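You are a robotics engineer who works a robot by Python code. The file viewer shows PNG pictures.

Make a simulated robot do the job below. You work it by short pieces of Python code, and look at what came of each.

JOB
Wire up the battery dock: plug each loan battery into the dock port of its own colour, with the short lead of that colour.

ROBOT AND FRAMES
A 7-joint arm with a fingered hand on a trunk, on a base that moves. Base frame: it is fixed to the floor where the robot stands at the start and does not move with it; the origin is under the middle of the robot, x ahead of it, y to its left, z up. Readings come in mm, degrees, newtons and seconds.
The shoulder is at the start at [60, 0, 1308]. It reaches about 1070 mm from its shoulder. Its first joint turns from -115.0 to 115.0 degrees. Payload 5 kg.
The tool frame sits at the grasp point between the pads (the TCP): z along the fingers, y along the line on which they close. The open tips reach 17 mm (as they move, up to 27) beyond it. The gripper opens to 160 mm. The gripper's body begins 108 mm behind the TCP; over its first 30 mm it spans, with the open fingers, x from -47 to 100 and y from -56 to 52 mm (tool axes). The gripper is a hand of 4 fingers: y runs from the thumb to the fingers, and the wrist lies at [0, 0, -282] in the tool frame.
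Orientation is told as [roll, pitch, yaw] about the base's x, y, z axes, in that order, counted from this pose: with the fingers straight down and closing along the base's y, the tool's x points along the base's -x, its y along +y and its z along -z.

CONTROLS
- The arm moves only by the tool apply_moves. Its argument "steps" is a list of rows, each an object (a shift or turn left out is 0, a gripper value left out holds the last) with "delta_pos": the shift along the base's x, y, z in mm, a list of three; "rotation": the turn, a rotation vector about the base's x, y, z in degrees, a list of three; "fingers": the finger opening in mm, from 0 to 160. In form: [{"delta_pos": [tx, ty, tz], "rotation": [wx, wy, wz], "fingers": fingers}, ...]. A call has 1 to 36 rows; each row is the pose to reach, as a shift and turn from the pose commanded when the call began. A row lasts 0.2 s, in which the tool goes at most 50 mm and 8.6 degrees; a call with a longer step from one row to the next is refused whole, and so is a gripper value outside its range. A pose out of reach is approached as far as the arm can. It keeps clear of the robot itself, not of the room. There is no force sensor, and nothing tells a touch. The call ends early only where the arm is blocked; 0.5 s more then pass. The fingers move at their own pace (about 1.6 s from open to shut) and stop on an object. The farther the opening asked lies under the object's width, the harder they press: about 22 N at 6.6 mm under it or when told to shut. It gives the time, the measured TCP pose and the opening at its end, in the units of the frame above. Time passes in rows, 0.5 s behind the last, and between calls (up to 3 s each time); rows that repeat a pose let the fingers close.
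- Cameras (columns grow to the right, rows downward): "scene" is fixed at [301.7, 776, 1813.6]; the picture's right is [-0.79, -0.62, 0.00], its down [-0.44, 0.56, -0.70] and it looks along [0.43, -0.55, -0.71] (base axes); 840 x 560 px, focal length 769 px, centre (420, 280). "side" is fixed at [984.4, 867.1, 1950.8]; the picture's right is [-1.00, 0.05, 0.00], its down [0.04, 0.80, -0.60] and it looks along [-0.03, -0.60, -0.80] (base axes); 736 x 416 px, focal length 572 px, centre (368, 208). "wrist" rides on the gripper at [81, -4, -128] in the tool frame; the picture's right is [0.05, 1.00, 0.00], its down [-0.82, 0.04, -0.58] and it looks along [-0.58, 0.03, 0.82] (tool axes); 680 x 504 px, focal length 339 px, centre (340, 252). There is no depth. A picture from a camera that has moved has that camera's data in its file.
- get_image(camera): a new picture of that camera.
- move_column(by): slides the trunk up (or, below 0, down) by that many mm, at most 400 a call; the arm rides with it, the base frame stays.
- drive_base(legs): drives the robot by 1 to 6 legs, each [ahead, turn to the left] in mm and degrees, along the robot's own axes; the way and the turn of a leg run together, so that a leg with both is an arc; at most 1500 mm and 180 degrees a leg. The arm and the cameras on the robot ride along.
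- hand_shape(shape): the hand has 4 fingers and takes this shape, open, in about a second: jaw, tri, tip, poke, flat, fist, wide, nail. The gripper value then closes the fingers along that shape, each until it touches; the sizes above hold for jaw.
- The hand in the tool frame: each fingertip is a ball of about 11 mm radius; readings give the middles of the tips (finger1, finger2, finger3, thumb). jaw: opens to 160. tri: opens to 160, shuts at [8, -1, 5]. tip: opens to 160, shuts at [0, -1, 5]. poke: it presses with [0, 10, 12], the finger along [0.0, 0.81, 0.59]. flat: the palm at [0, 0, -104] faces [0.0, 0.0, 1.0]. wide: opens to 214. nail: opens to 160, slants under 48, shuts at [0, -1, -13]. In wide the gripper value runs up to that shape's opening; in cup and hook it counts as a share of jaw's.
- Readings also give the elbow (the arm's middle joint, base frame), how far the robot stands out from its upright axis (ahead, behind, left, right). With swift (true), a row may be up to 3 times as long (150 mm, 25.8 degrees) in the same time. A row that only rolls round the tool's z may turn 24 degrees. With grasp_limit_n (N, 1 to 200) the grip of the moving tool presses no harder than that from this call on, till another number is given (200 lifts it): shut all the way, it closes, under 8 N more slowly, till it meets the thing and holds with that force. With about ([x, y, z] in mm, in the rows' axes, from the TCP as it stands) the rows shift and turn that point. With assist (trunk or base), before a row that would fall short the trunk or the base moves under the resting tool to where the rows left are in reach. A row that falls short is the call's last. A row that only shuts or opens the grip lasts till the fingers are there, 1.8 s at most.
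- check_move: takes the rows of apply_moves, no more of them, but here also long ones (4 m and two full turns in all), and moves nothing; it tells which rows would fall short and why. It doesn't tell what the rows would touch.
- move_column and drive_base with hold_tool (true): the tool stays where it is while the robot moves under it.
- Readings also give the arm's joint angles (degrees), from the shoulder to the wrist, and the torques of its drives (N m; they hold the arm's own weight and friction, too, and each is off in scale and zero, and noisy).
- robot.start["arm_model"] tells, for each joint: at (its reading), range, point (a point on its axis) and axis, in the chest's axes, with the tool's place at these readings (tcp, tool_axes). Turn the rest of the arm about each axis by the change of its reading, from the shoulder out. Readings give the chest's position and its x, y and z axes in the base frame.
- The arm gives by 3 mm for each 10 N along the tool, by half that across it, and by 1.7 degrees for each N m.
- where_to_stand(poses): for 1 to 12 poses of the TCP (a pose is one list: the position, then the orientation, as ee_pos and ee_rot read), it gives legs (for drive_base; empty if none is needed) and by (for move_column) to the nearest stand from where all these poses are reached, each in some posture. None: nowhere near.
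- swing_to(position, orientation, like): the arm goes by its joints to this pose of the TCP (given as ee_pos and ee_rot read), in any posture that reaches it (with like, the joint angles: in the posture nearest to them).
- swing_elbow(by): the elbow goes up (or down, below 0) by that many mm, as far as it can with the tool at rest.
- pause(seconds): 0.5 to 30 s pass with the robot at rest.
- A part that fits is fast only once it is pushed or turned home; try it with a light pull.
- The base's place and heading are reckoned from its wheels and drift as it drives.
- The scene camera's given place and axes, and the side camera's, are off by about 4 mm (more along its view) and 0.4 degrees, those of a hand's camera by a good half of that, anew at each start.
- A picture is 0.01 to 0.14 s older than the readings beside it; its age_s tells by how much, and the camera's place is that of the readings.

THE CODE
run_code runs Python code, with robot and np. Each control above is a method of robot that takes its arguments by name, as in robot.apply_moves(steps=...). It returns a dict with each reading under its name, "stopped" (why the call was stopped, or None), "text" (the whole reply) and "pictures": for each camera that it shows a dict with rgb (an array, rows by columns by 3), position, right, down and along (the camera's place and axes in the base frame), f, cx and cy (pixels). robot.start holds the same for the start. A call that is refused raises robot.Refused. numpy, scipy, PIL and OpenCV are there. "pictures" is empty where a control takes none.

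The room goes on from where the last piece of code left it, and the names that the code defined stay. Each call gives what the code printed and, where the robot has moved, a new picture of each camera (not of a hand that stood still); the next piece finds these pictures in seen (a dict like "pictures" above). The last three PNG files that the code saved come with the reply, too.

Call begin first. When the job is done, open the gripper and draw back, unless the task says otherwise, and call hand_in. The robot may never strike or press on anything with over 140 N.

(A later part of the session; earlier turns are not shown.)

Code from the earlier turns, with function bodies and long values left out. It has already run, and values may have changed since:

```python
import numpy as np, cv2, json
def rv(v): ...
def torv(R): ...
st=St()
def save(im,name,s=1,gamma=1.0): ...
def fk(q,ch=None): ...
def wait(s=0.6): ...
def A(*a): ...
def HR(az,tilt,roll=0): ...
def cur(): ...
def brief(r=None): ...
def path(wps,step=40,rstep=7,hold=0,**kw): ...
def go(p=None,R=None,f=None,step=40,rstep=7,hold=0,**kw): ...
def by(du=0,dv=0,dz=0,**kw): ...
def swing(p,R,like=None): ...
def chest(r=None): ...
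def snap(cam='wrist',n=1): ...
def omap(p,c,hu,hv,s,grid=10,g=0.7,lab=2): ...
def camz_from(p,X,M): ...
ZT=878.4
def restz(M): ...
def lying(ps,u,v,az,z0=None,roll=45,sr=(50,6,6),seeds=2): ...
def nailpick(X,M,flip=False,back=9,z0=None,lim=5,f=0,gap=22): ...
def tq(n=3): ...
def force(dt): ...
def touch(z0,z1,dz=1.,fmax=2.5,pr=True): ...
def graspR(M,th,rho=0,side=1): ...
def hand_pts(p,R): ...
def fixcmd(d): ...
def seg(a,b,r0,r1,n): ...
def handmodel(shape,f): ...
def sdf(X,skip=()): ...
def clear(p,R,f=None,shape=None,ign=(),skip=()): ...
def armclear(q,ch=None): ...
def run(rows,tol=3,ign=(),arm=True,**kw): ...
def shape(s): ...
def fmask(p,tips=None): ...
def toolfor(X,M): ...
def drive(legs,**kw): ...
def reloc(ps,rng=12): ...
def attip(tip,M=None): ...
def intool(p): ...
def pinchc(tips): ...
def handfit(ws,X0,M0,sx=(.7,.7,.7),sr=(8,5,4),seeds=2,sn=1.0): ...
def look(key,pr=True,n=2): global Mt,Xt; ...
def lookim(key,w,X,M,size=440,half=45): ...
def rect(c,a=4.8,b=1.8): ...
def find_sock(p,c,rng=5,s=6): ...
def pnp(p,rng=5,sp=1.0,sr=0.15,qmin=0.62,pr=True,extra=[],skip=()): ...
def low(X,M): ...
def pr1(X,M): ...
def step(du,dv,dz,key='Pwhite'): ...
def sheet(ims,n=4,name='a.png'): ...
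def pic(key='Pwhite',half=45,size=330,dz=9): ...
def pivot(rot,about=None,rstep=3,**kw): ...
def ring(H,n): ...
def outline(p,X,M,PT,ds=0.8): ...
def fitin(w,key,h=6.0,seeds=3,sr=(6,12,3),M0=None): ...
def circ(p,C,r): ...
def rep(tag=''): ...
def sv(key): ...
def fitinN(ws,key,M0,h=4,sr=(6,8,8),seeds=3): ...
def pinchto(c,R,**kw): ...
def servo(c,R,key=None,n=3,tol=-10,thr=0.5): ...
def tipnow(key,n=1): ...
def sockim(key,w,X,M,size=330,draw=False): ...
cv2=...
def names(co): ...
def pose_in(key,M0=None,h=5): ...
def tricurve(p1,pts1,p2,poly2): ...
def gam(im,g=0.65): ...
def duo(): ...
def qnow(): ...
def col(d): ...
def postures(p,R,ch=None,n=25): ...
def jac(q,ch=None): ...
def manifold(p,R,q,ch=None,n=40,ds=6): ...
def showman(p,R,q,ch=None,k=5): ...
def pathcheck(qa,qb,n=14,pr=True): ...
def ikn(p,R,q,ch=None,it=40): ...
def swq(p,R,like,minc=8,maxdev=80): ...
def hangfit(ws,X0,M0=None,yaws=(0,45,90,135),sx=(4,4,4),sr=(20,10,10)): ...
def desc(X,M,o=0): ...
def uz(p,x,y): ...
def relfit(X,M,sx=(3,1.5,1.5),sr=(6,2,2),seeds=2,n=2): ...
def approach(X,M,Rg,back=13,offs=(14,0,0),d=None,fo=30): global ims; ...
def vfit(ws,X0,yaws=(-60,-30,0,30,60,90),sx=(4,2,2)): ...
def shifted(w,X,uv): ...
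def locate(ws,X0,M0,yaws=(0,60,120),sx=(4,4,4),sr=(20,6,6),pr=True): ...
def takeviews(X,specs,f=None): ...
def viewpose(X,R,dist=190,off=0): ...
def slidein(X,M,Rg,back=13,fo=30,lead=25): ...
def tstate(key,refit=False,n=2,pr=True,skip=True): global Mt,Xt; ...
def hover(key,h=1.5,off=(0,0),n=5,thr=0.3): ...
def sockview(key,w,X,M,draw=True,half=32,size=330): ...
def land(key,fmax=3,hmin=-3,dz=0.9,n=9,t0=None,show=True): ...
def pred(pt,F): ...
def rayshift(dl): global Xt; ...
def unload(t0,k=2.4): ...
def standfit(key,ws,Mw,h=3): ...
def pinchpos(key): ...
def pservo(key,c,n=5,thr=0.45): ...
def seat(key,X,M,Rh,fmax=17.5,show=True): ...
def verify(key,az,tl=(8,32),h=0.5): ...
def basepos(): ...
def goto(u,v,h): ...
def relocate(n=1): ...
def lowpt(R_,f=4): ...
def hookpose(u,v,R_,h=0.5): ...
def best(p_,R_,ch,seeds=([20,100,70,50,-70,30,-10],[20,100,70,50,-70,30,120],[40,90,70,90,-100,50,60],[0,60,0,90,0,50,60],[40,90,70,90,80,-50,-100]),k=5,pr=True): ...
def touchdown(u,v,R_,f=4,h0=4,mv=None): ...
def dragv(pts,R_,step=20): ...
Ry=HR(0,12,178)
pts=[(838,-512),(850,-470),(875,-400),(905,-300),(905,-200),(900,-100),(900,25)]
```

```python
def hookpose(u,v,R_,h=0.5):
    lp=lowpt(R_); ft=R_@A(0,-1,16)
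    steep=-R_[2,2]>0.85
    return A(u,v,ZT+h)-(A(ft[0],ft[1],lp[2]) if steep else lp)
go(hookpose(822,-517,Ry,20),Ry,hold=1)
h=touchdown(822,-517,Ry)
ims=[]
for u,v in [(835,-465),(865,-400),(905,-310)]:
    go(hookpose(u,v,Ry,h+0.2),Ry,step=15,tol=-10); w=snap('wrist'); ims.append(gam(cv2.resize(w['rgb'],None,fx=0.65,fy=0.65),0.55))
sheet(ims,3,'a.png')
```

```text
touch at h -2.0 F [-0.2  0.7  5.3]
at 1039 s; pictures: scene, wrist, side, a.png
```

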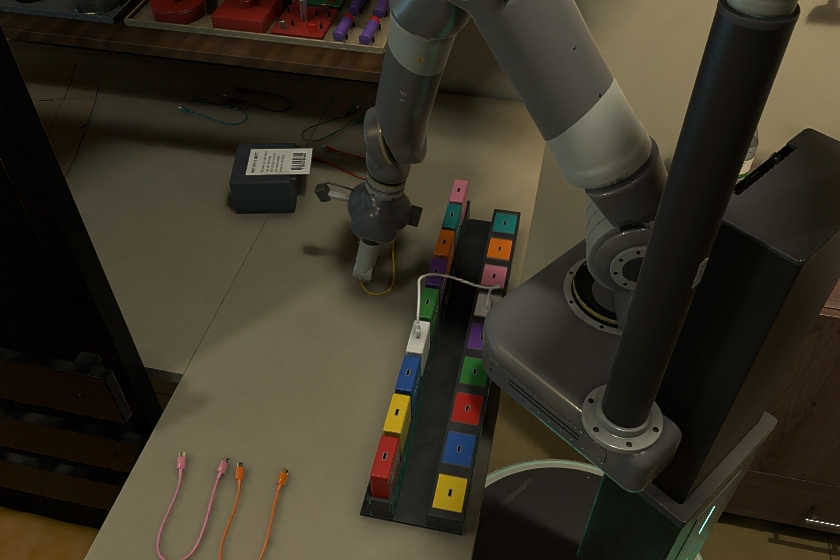

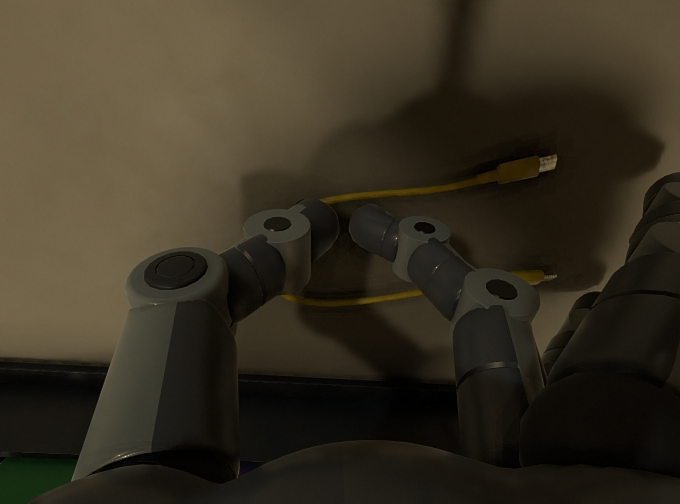

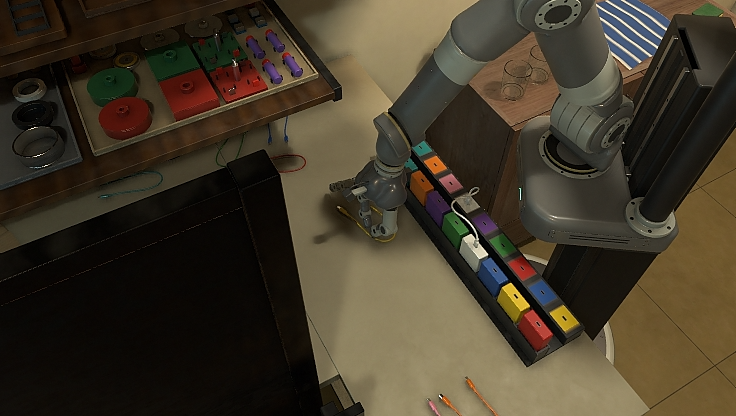

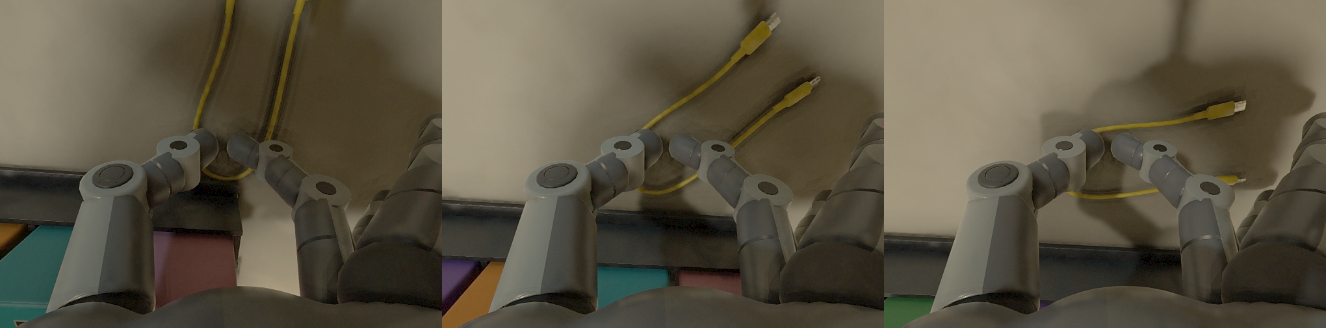

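```python
path([(hookpose(a,b,Ry,h+0.2),Ry) for a,b in [(930,-220),(925,-80),(915,25)]],step=20,tol=-10,hold=1)
by(0,-8,1,tol=-10); by(0,0,70,tol=-10)
def slerpR(Ra,Rb,s): return rv(torv(Rb@Ra.T)*s)@Ra
def kplan(keys,step=50,rstep=12,minh=-1,mina=12,pr=True):
    qa=np.array(qnow(),float); pa,Ra=cur(); plan=[]; worst=[(1e9,),(1e9,)]
    for pb,Rb,like in keys:
        qb,e=ikn(pb,Rb,qa if like is None else like)
        if e>0.005: raise RuntimeError('no ik for key %s %s'%(np.round(pb),np.round(qb)))
        n=int(max(1,np.ceil(np.linalg.norm(pb-pa)/step),np.ceil(np.linalg.norm(torv(Rb@Ra.T))/rstep),np.ceil(np.abs(qb-qa).max()/30)))
        qp=qa
        for i in range(1,n+1):
            s=i/n; p_=pa+s*(pb-pa); R_=slerpR(Ra,Rb,s); q,e=ikn(p_,R_,qa+s*(qb-qa))
            if e>0.005: raise RuntimeError('no ik on way %s %s'%(np.round(p_),np.round(q)))
            for t_ in (0.33,0.66,1):
                qq=qp+t_*(q-qp); pp,RR=fk(qq)[:2]
                if t_==1: pp,RR=p_,R_
                c=clear(pp+A(0,0,4),RR,st.f); a=armclear(qq)
                if c[0]<worst[0][0]: worst[0]=tuple(c)+(np.round(pp),)
                if a[0]<worst[1][0]: worst[1]=tuple(a)+(np.round(pp),)
            if np.abs(q-qp).max()>45: raise RuntimeError('jump %s -> %s'%(np.round(qp),np.round(q)))
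            plan.append((p_,R_,q)); qp=q
        pa,Ra,qa=pb,Rb,qb
    if pr: print('plan',len(plan),'hand',worst[0],'arm',worst[1],'q end',np.round(qa))
    if worst[0][0]<minh or worst[1][0]<mina: raise RuntimeError('too close')
    return plan
def krun(plan):
    for p_,R_,q in plan:
        swing(p_,R_,like=[float(x) for x in q])
        dq=np.abs(np.array(qnow())-q).max(); a=armclear(np.array(qnow()))
        if dq>14 or a[0]<6: brief(); raise RuntimeError('posture off %.0f %s'%(dq,a))
def kgo(keys,**kw): krun(kplan(keys,**kw))
go(A(960,-200,1000),HR(-10,10,170)); brief()
R45=HR(-20,45,160)
pl=kplan([(hookpose(1000,-330,HR(-20,40,160),50),HR(-20,40,160),[-12,32,-1,139,3,-35,82]),
          (hookpose(1000,-400,R45,40),R45,[35,45,49,135,41,-44,20]),
          (hookpose(975,-560,R45,30),R45,[62,65,60,120,55,-35,-25])])
for x in pl: print(np.round(x[0]),np.round(x[2]))
```

```text
t 1047.7 at [ 958.  -201.5 1000.3] err [-2.  -1.5  0.3] rerr [0.2 0.1 0.1] gap 4.4 q [-58  15 -29 128   4  34  64] elb [ 639. -129. 1558.] 
plan 11 hand (31.6, 'neck', 'shelf', array([ 974., -502.,  935.])) arm (54.4, 18, 'shelf', array([ 972., -515.,  934.])) q end [ 70.  63.  64. 124.  52. -27. -28.]
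[ 968. -235.  988.] [-48.  14. -22. 132.   4.  20.  68.]
[ 975. -270.  976.] [-35.  15. -12. 136.   5.   5.  71.]
[ 983. -304.  963.] [-25.  17.  -6. 139.   3. -11.  77.]
[ 990. -339.  951.] [-16.  22.  -2. 141.   4. -27.  79.]
[ 990. -362.  948.] [  7.  25.  19. 141.  13. -30.  64.]
[ 989. -385.  944.] [ 29.  32.  38. 140.  23. -34.  46.]
[ 989. -409.  941.] [ 47.  44.  54. 139.  33. -40.  25.]
[ 982. -449.  938.] [ 56.  49.  58. 136.  35. -37.  13.]
[ 976. -489.  936.] [ 62.  55.  61. 132.  39. -33.  -1.]
[ 970. -529.  933.] [ 67.  59.  63. 128.  45. -30. -14.]
[ 964. -569.  931.] [ 70.  63.  64. 124.  52. -27. -28.]
at 1048 s; pictures: scene, wrist, side
```

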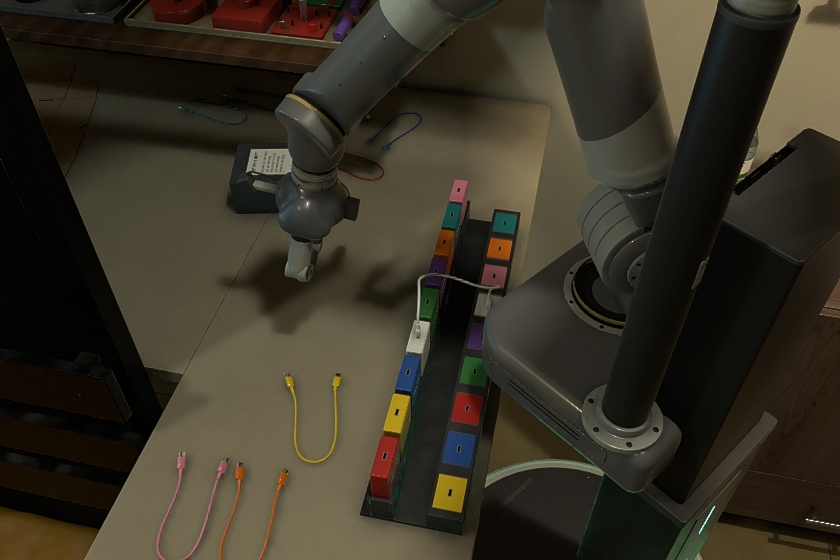

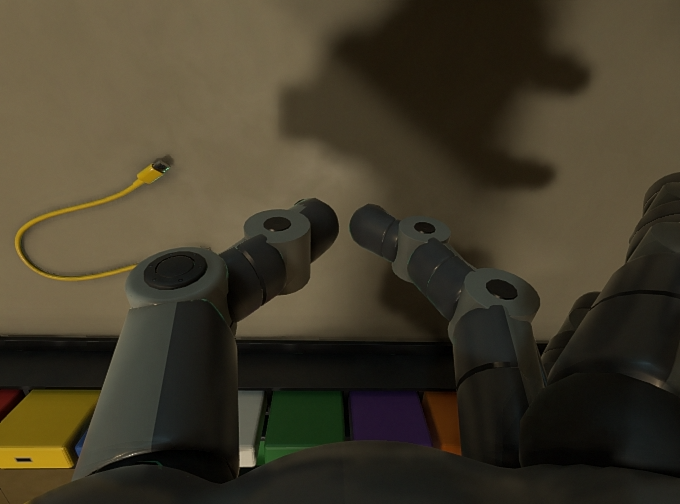

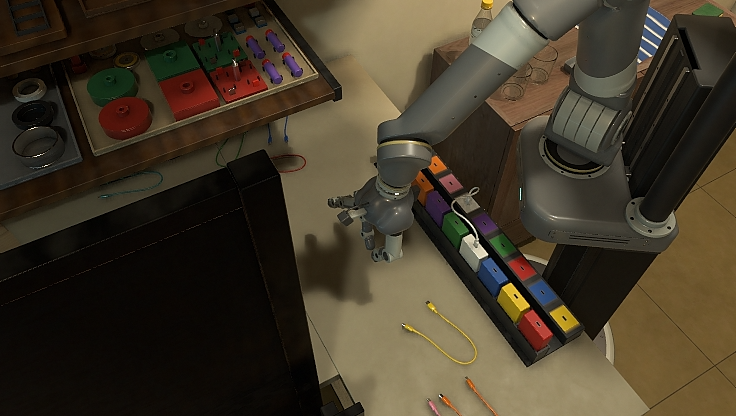

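```python
krun(pl); brief(); wait(0.5)
w=snap('wrist',3); save(gam(w['rgb'],0.5),'a.png',1.3)
```

```text
t 1062.0 at [ 964.9 -568.   931.4] err [1.2 0.6 0.7] rerr [0.1 0.  0.4] gap 4.4 q [ 70  63  64 123  53 -27 -30] elb [ 451. -509. 1351.]
at 1062 s; pictures: scene, wrist, side, a.png
```

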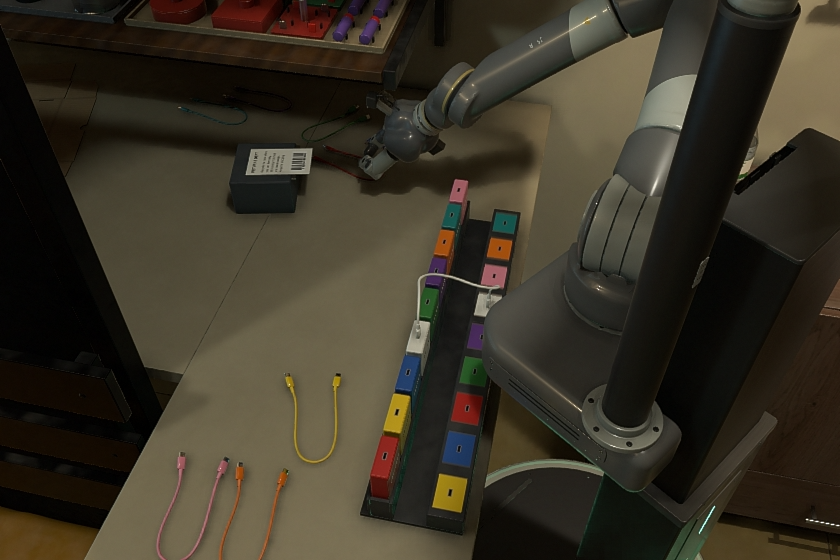

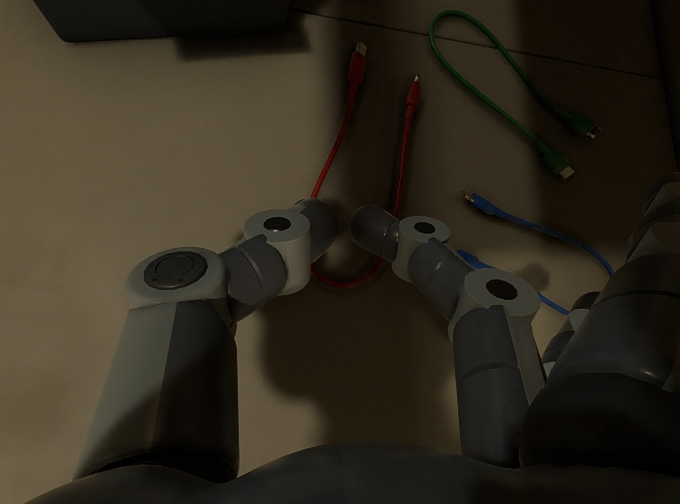

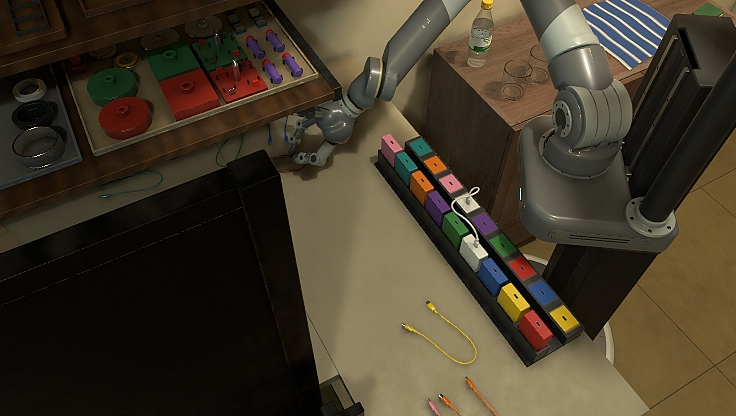

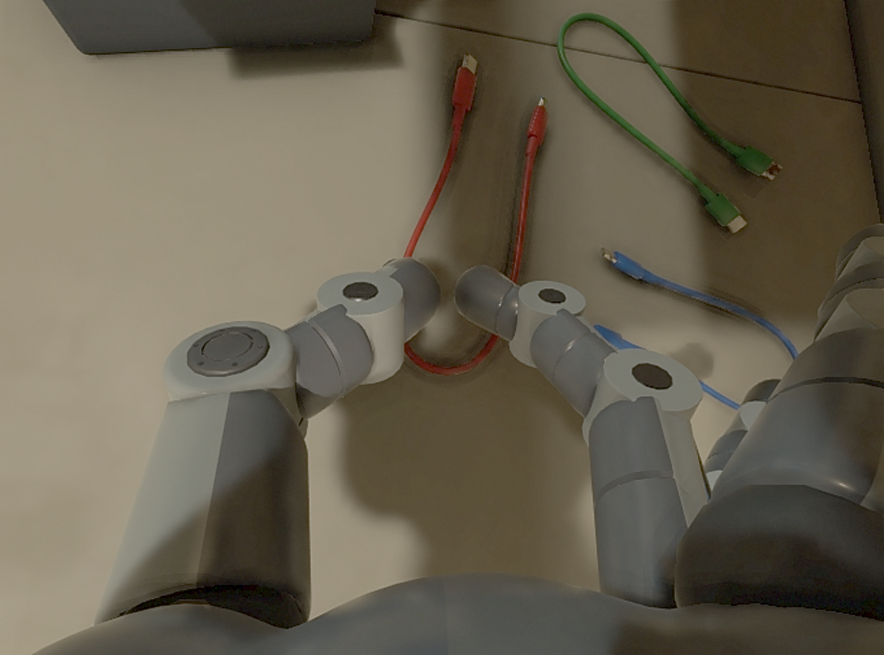

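```python
save(omap(w,A(1030,-690,ZT+2),150,170,2.6,grid=20,lab=2,g=0.5),'a.png')
def smv(p_,R_): swing(p_,R_,like=qnow())
def HK(u,v,az,tl,h,ro=160):
    R_=HR(az,tl,ro); return A(u,v,ZT+h)-lowpt(R_),R_
def touchdown2(u,v,az,tl,ro=160,h0=4):
    smv(*HK(u,v,az,tl,h0+8,ro)); smv(*HK(u,v,az,tl,h0,ro)); t0=tq(3); h=h0
    for i in range(9):
        h-=1.2; go(*HK(u,v,az,tl,h,ro),tol=-10,hold=1,arm=False); F=force(tq(3)-t0)
        if F[2]>1.8: break
    print('touch at h %.1f F'%h,np.round(F,1)); return h+F[2]/2.5
def exitkeys(h,pu,pv):
    ks=[(*HK(985,-470,-20,45,h),[58,52,59,133,38,-35,5]),(*HK(1010,-370,-20,38,h),[25,35,35,135,20,-25,50]),(*HK(min(pu,1020)*0.5+505,-260,-12,30,h),[-20,25,0,132,10,-15,80])]
    ks.append((*HK(pu,pv,0,20,h),[-60,35,0,110,0,15,90] if pv>-100 else [-35,28,0,125,0,5,85]))
    return ks
kgo([(*HK(980,-589,-20,45,20),None)])
h=touchdown2(980,-589,-20,45)
pl=kplan([(*HK(965,-560,-20,45,h),[70,63,64,124,52,-27,-28])]+exitkeys(h,1050,25))
krun(pl[:4]); w1=snap('wrist'); krun(pl[4:8]); w2=snap('wrist'); brief()
sheet([gam(cv2.resize(w['rgb'],None,fx=0.65,fy=0.65),0.55) for w in (w1,w2)],2,'b.png')
```

```text
plan 1 hand (24.0, 'thnail', 'table', array([ 969., -598.,  921.])) arm (59.7, 18, 'shelf', array([ 969., -598.,  921.])) q end [ 69.  64.  62. 119.  53. -23. -33.]
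touch at h 0.4 F [ 0.8 -0.2  3.3]
plan 15 hand (3.1, 'thnail', 'table', array([ 988., -422.,  900.])) arm (53.3, 18, 'archW', array([1002., -367.,  902.])) q end [-67.  34. -12. 116.  -6.  13.  92.]
t 1081.4 at [1007.  -307.8  902.6] err [-0.5 -0.4 -1. ] rerr [-0.1  0.  -0.2] gap 4.3 q [ -9  30  10 135  14 -20  61] elb [ 708. -251. 1504.]
at 1081 s; pictures: scene, wrist, side, a.png, b.png
```

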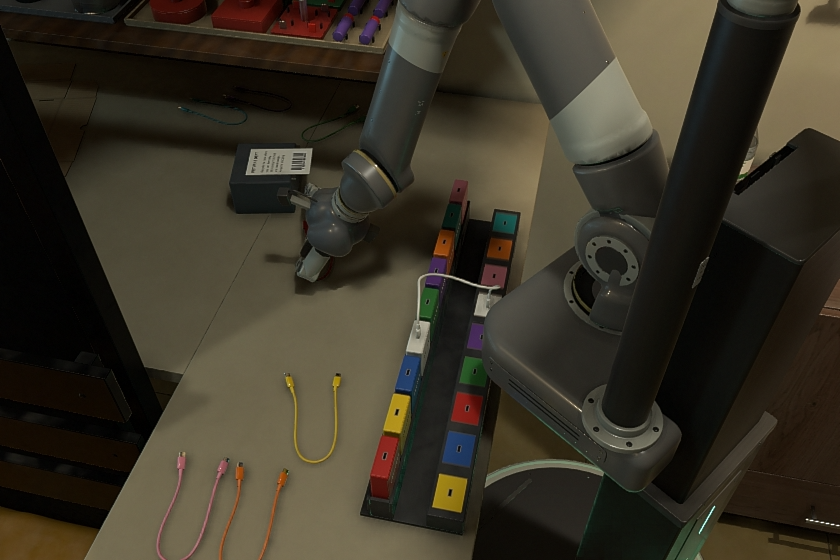

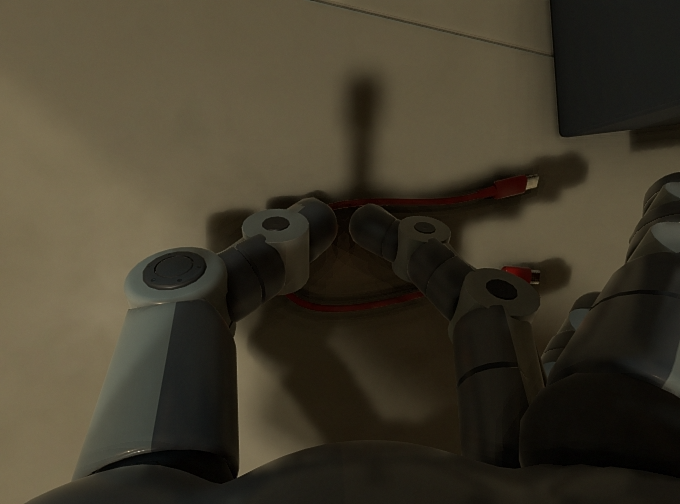

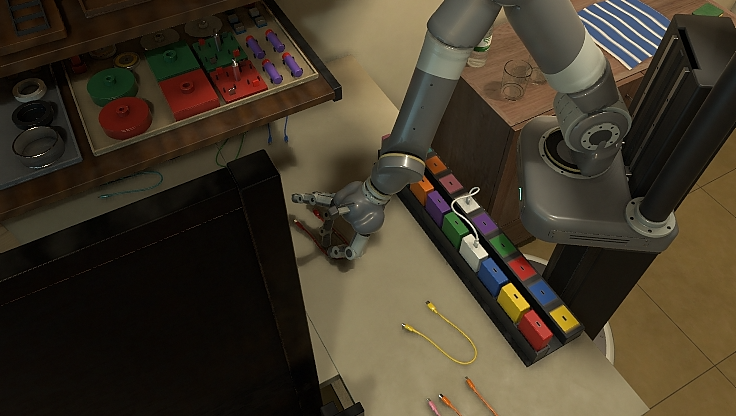

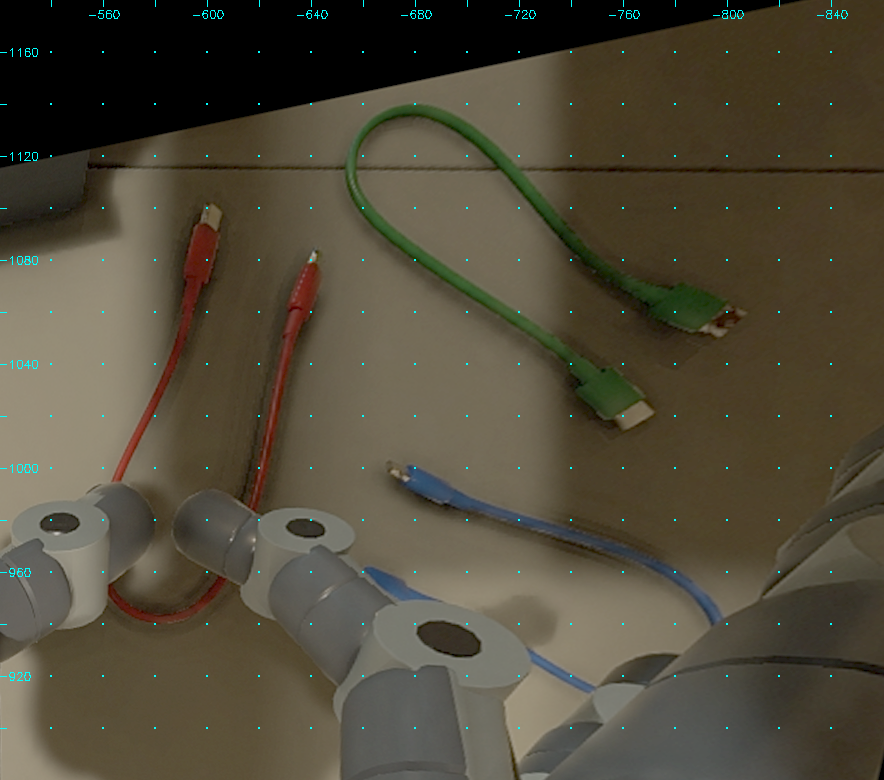

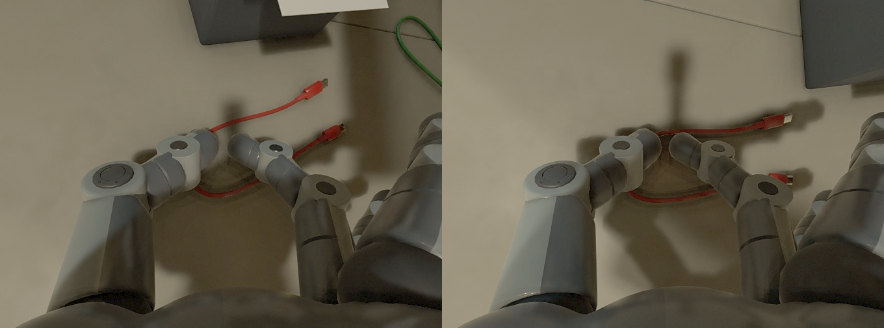

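```python
krun(pl[8:])
def liftout():
    p_,R_=cur(); kgo([(p_+A(0,-6,4),R_,None),(p_+A(-5,-12,55),R_,None)],pr=False)
def enterkeys(h=40):
    return [(*HK(1010,-260,-12,30,h+15),[-20,25,0,132,10,-15,80]),(*HK(1005,-370,-20,38,h),[25,35,35,135,20,-25,50]),(*HK(985,-470,-20,45,h),[58,52,59,133,38,-35,5]),(*HK(975,-570,-20,45,h-10),[70,63,64,124,52,-27,-28])]
liftout()
kgo(enterkeys()+[(*HK(955,-690,-35,45,30,152),[71,70,63,108,68,-26,-55])])
brief(); w=snap('wrist',3)
save(omap(w,A(980,-760,ZT+2),130,140,2.6,grid=20,lab=2,g=0.5),'a.png')
for az,ro in [(-35,152),(-45,150),(-50,145)]:
    p_,R_=HK(942,-768,az,45,6,ro); print(az,ro,clear(p_,R_,4,ign=()),clear(p_+A(0,0,40),R_,4))
print(st.r['fingertips'])
```

```text
plan 18 hand (32.2, 'neck', 'shelf', array([ 972., -500.,  938.])) arm (56.2, 18, 'shelf', array([ 969., -523.,  936.])) q end [ 72.  70.  67. 111.  64. -35. -43.]
t 1112.4 at [ 943.8 -693.3  931.9] err [0.2 1.5 0. ] rerr [ 0.3  0.  -0.1] gap 4.6 q [ 70  66  63 111  62 -31 -39] elb [ 446. -515. 1331.] 
-35 152 (-2.4, 'f3nail', 'wall') (-11.5, 'f1', 'rail')
-45 150 (5.4, 'f1', 'rail') (-13.6, 'f1', 'rail')
-50 145 (2.7, 'f1', 'rail') (-11.4, 'f1nail', 'rail')
[[29.9, 125.3, -14.5], [0.1, 13.2, 5.2], [-30.2, 123.9, -14.1], [0.2, -14.3, 4.3]]
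at 1112 s; pictures: scene, wrist, side, a.png
```

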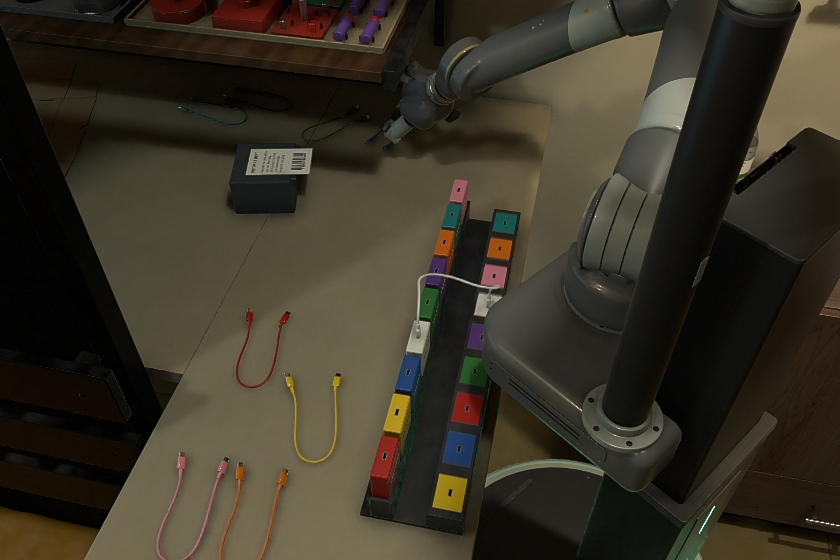

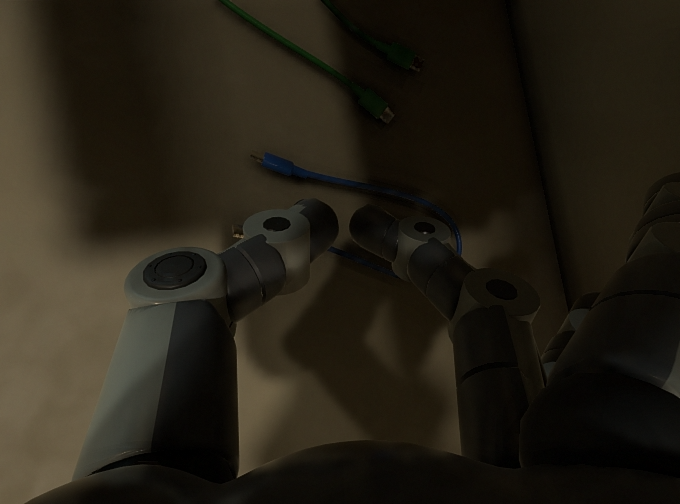

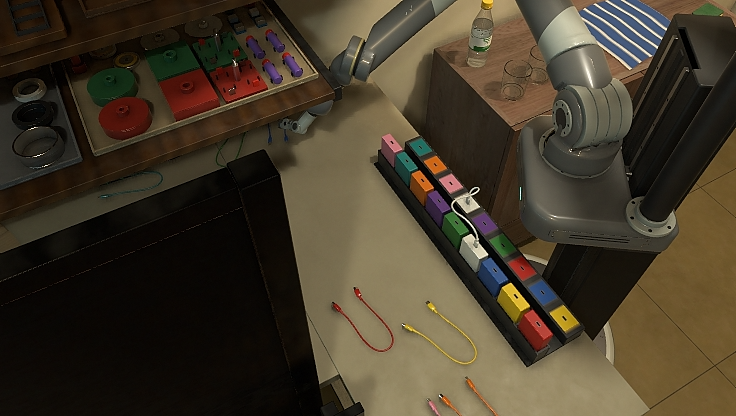

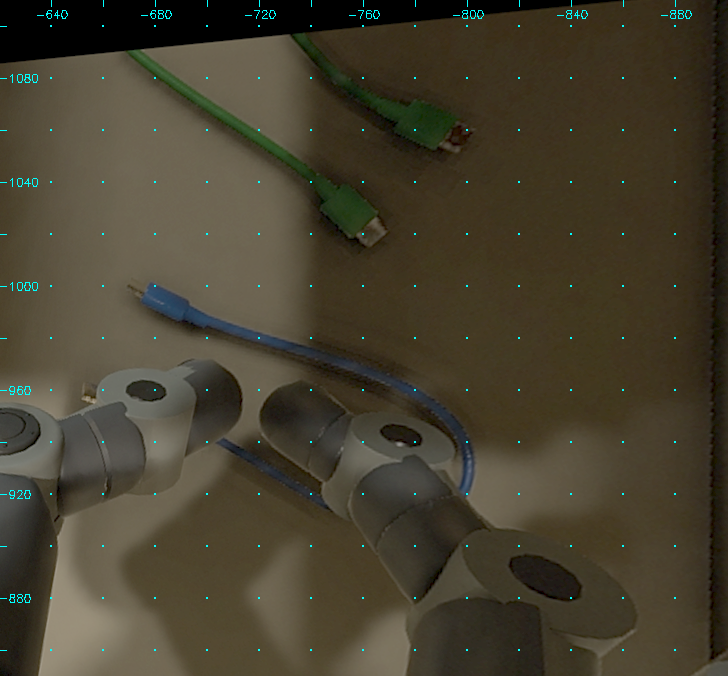

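```python
kgo([(*HK(955,-742,-38,45,18,154),None)])
h=touchdown2(955,-742,-38,45,154)
pl=kplan([(*HK(885,-745,-38,45,h,154),[76,68,62,118,65,-35,-40]),(*HK(850,-715,-30,43,h,158),[80,66,62,126,60,-36,-32]),(*HK(850,-660,-20,42,h),[82,66,64,132,55,-36,-25]),(*HK(890,-590,-12,42,h),[78,64,64,134,50,-36,-18]),(*HK(950,-520,-15,44,h),[68,58,62,132,45,-35,-8])]+exitkeys(h,985,20))
ims=[]
def lookp():
    w=snap('wrist'); ims.append(gam(cv2.resize(w['rgb'],None,fx=0.65,fy=0.65),0.5))
krun(pl[:3]); lookp(); krun(pl[3:7]); lookp(); krun(pl[7:12]); lookp(); brief()
sheet(ims,3,'b.png')
```

```text
plan 2 hand (7.4, 'f1nail', 'rail', array([ 943., -746.,  920.])) arm (55.6, 18, 'shelf', array([ 943., -746.,  920.])) q end [ 68.  68.  61. 103.  65. -29. -41.]
touch at h 0.4 F [0.5 0.3 2.7]
plan 23 hand (2.9, 'thnail', 'table', array([ 989., -422.,  900.])) arm (52.4, 18, 'archW', array([1000., -367.,  902.])) q end [-73.  30. -16. 128.  -5.   7.  96.]
t 1136.4 at [ 981.4 -446.5  904.1] err [-1.5 -1.   1.6] rerr [-0.1 -0.2 -0. ] gap 2.7 q [ 47  49  49 134  28 -36  22] elb [ 578. -462. 1427.]
at 1137 s; pictures: scene, wrist, side, b.png
```

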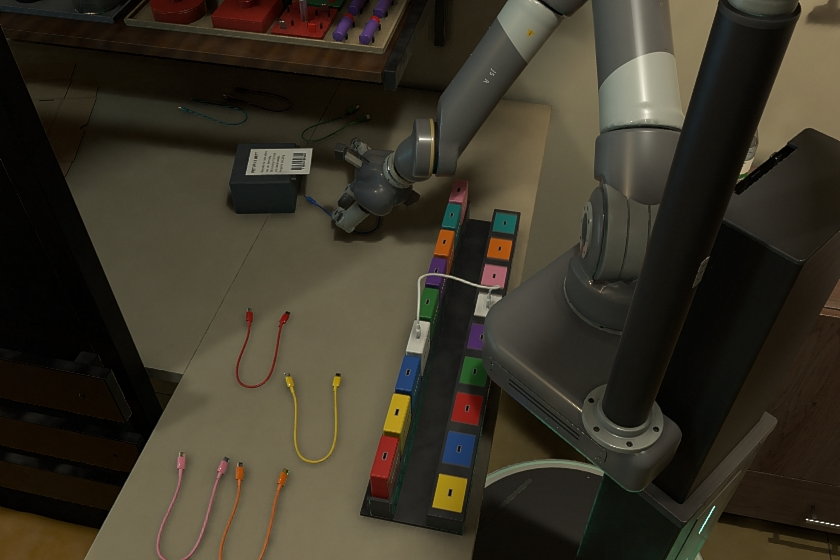

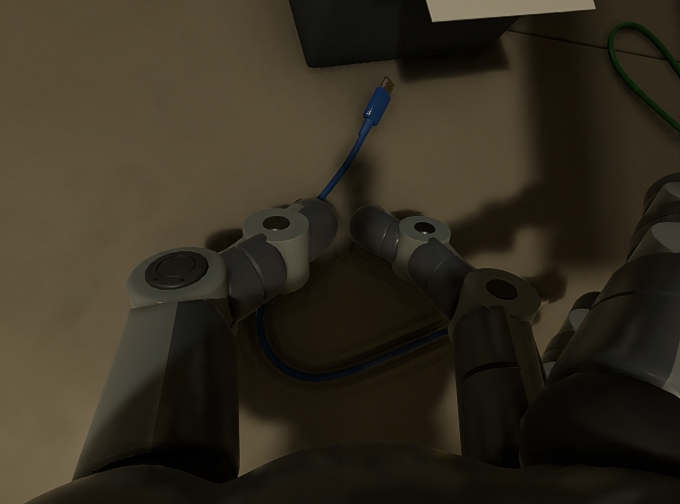

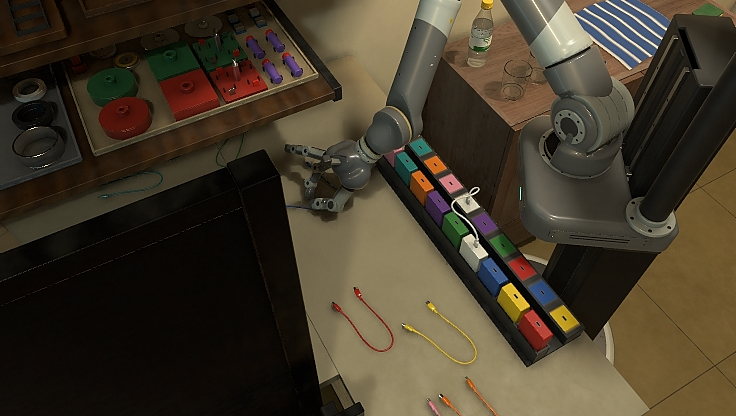

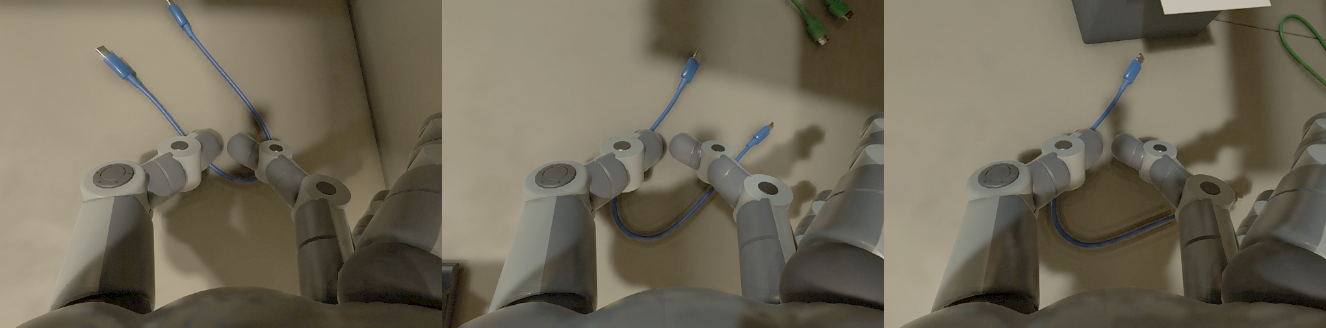

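```python
kgo([(*HK(985,-380,-15,34,h),[25,35,35,135,20,-20,50]),(*HK(945,-300,-5,18,h,164),[-15,25,0,135,10,5,70]),(*HK(930,-165,0,8,h,168),[-45,25,-10,130,0,22,75])])
liftout()
ims=[]; lookp()
kgo(enterkeys()+[(*HK(1020,-660,-20,55,30),[66,85,72,105,62,-30,-55])])
brief(); w=snap('wrist',3)
save(omap(w,A(1150,-720,ZT+2),170,150,2.4,grid=20,lab=2,g=0.45),'a.png')
```

```text
plan 7 hand (3.4, 'thnail', 'table', array([ 981., -426.,  901.])) arm (74.2, 18, 'archW', array([ 980., -408.,  901.])) q end [-36.  24.  -3. 132.   2.  18.  64.]
plan 14 hand (32.2, 'neck', 'shelf', array([ 972., -500.,  938.])) arm (56.2, 18, 'shelf', array([ 969., -523.,  936.])) q end [ 74.  85.  73. 108.  57. -27. -56.]
t 1166.6 at [1006.9 -666.6  930. ] err [1.6 0.8 0.9] rerr [0.1 0.3 0.3] gap 3.8 q [ 73  82  70 108  54 -24 -52] elb [ 423. -534. 1231.]
at 1167 s; pictures: scene, wrist, side, a.png
```

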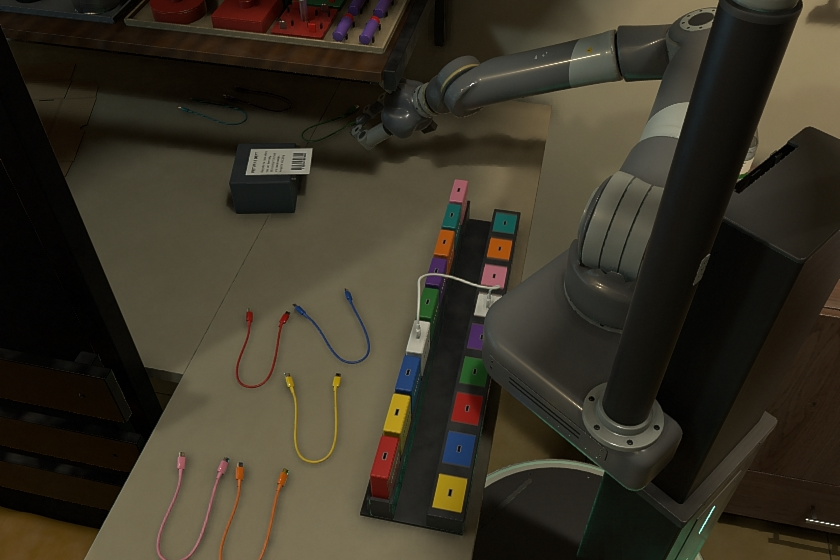

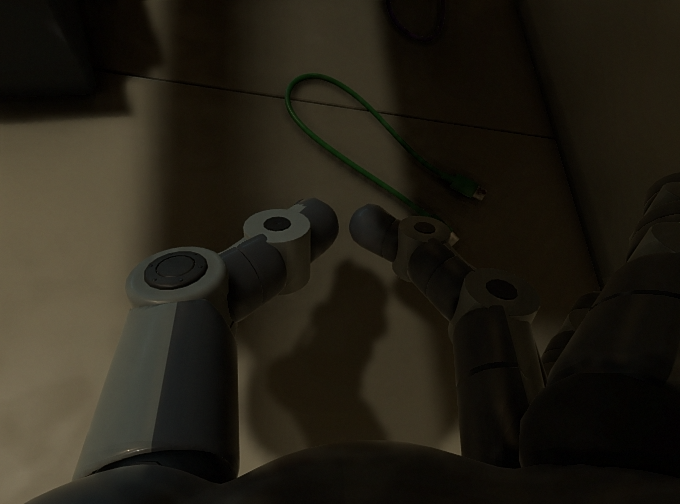

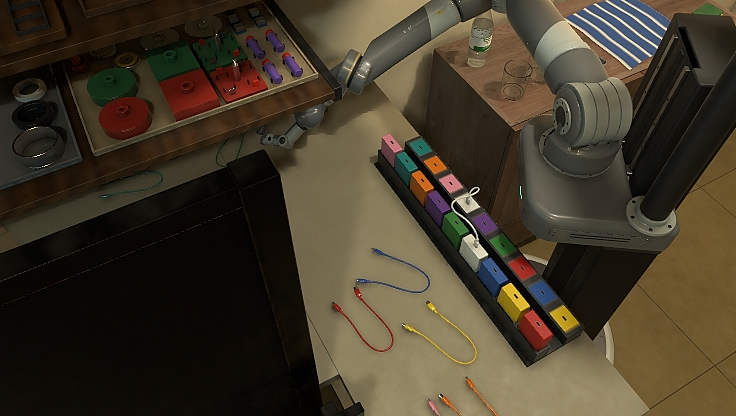

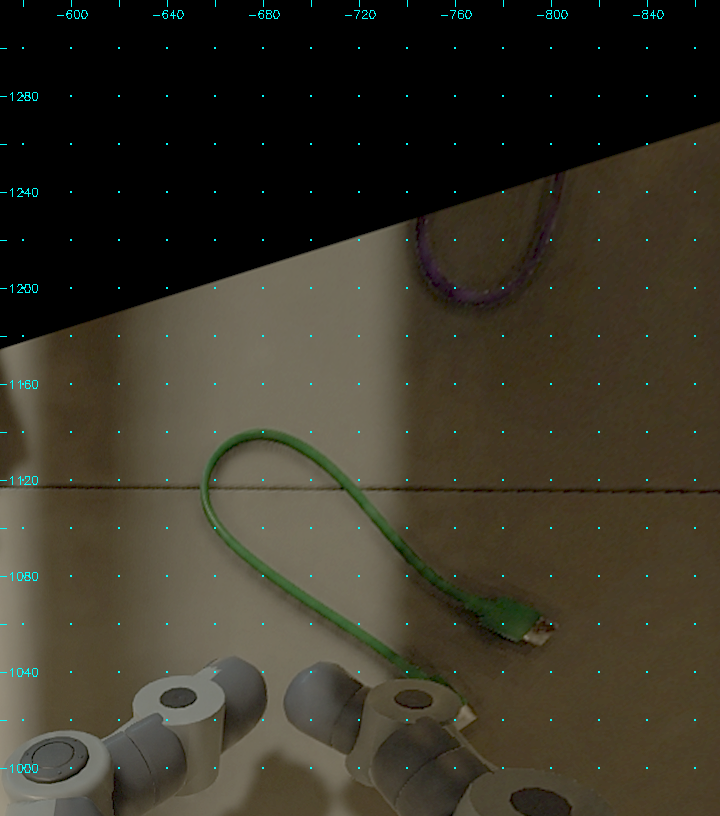

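```python
kgo([(*HK(1106,-690,-20,58,22),[63,92,75,92,58,-26,-60])])
h=touchdown2(1106,-690,-20,58)
pl=kplan([(*HK(1085,-652,-18,57,h),[64,88,74,98,56,-26,-56]),(*HK(1030,-600,-18,52,h),[68,78,70,112,55,-28,-42]),(*HK(995,-530,-20,46,h),[64,60,62,127,45,-32,-15])]+exitkeys(h,1050,0)[:2]+[(*HK(1075,-280,-10,32,h),[-15,35,0,118,10,-5,75]),(*HK(1150,-205,0,30,h),[-28,45,0,98,0,10,85]),(*HK(1205,-150,0,30,h),[-35,52,0,85,0,15,88])])
ims=[]
krun(pl[:3]); lookp(); krun(pl[3:8]); lookp(); krun(pl[8:]); lookp(); brief()
liftout()
sheet(ims,3,'b.png')
```

```text
plan 2 hand (14.9, 'wrist', 'shelf', array([1076., -692.,  923.])) arm (30.8, 18, 'shelf', array([1090., -697.,  920.])) q end [ 63.  92.  75.  93.  57. -26. -61.]
touch at h 0.4 F [-1.3  0.1  4.8]
plan 18 hand (-8.2, 'f1', 'printer', array([1063., -301.,  904.])) arm (51.4, 18, 'shelf', array([1062., -651.,  902.])) q end [-33.  42.   2. 102. -10.   8.  75.]
Traceback (most recent call last):
  File "code155", line 3, in <module>
    pl=kplan([(*HK(1085,-652,-18,57,h),[64,88,74,98,56,-26,-56]),(*HK(1030,-600,-18,52,h),[68,78,70,112,55,-28,-42]),(*HK(995,-530,-20,46,h),[64,60,62,127,45,-32,-15])]+exitkeys(h,1050,0)[:2]+[(*HK(1075,-280,-10,32,h),[-15,35,0,118,10,-5,75]),(*HK(1150,-205,0,30,h),[-28,45,0,98,0,10,85]),(*HK(1205,-150,0,30,h),[-35,52,0,85,0,15,88])])
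  File "code149", line 24, in kplan
    if worst[0][0]<minh or worst[1][0]<mina: raise RuntimeError('too close')
                                             ^^^^^^^^^^^^^^^^^^^^^^^^^^^^^^^
RuntimeError: too close
at 1176 s; pictures: scene, wrist, side
```

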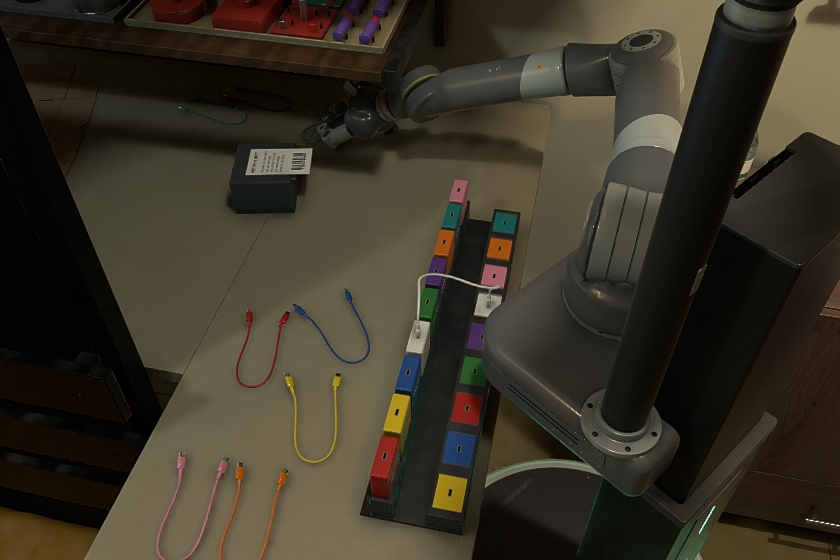

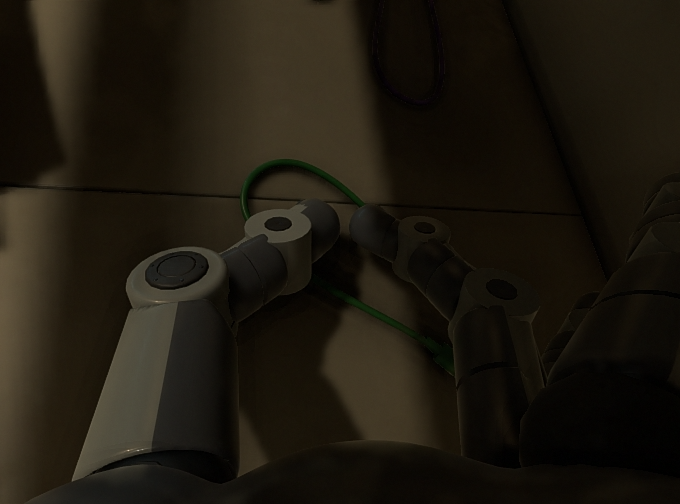

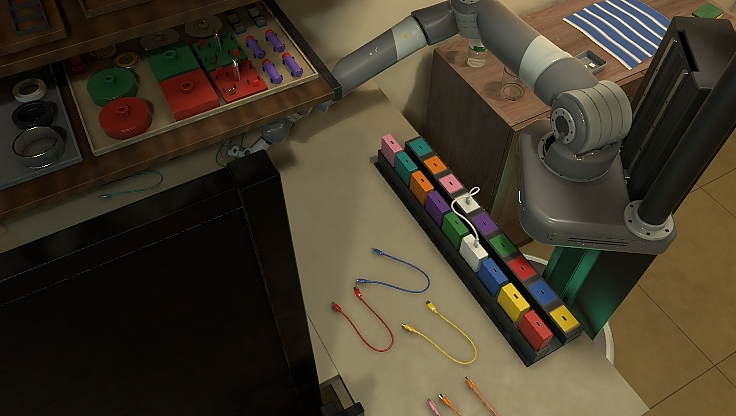

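```python
def outkeys(h): return [(*HK(1030,-600,-18,52,h),[68,78,70,112,55,-28,-42]),(*HK(995,-530,-20,46,h),[64,60,62,127,45,-32,-15])]+exitkeys(h,1050,0)[:2]+[(*HK(1035,-290,-20,33,h),[-15,35,0,125,10,-10,70])]
pl=kplan([(*HK(1085,-652,-18,57,h),[64,88,74,98,56,-26,-56])]+outkeys(h)+[(*HK(1085,-235,-15,30,h),[-25,38,0,115,5,-5,78]),(*HK(1150,-190,-5,30,h),[-28,45,0,102,0,5,85]),(*HK(1210,-145,0,30,h),[-35,52,0,90,0,12,88])])
ims=[]
krun(pl[:3]); lookp(); krun(pl[3:8]); lookp(); krun(pl[8:]); lookp(); brief()
liftout()
sheet(ims,3,'b.png')
```

```text
plan 18 hand (1.2, 'f1', 'printer', array([1045., -282.,  904.])) arm (51.4, 18, 'shelf', array([1062., -651.,  902.])) q end [-34.  42.   2. 101. -10.   8.  75.]
t 1197.3 at [1145.7 -201.3  904.4] err [-1.4  0.4  0.1] rerr [-0.   0.2 -0.1] gap 5.0 q [-33  36  -2 112   8   3  62] elb [ 768. -170. 1462.] 
Traceback (most recent call last):
  File "code156", line 4, in <module>
    krun(pl[:3]); lookp(); krun(pl[3:8]); lookp(); krun(pl[8:]); lookp(); brief()
                                                   ~~~~^^^^^^^^
  File "code149", line 30, in krun
    if dq>14 or a[0]<6: brief(); raise RuntimeError('posture off %.0f %s'%(dq,a))
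                                 ^^^^^^^^^^^^^^^^^^^^^^^^^^^^^^^^^^^^^^^^^^^^^^^^
RuntimeError: posture off 16 (138.8, 0, 'archW')
at 1197 s; pictures: scene, wrist, side
```

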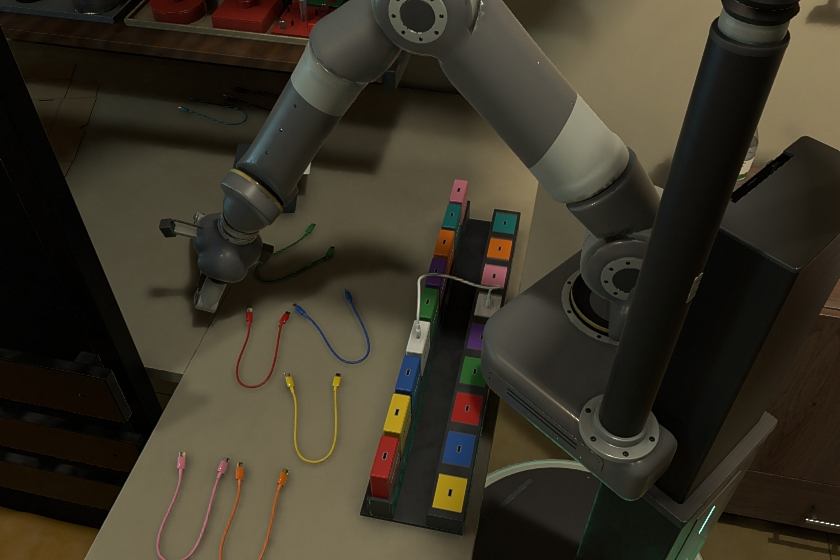

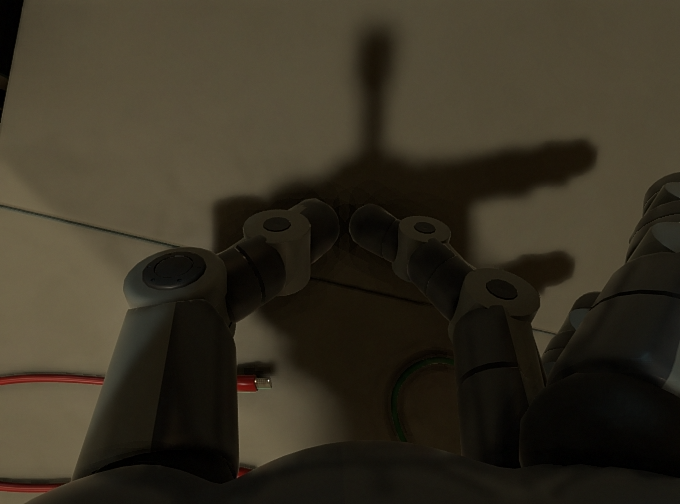

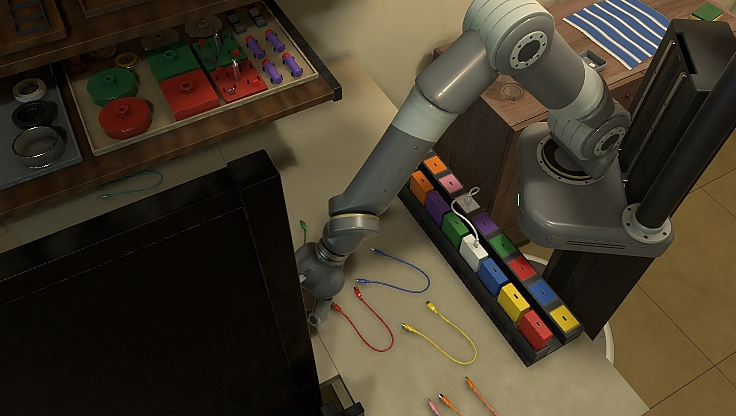

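```python
def krun(plan):
    for p_,R_,q in plan:
        swing(p_,R_,like=[float(x) for x in q])
        dq=np.abs(np.array(qnow())-q)[:4].max(); a=armclear(np.array(qnow()))
        if dq>14 or a[0]<6: brief(); raise RuntimeError('posture off %.0f %s'%(dq,a))
print(chest()[0],st.r['trunk travel left (down, up)'])
by(0,0,70,tol=-10); go(A(1090,-270,1020),HR(0,15,170),hold=2)
w=snap('wrist',2); sc=snap('scene',2)
sheet([omap(sc,A(1030,-260,ZT+2),190,170,1.8,grid=20,lab=2,g=0.6)],1,'a.png')
```

```text
[ 460.23 -123.44 1170.68] [-780.0, 210.0]
at 1199 s; pictures: scene, wrist, side, a.png
```

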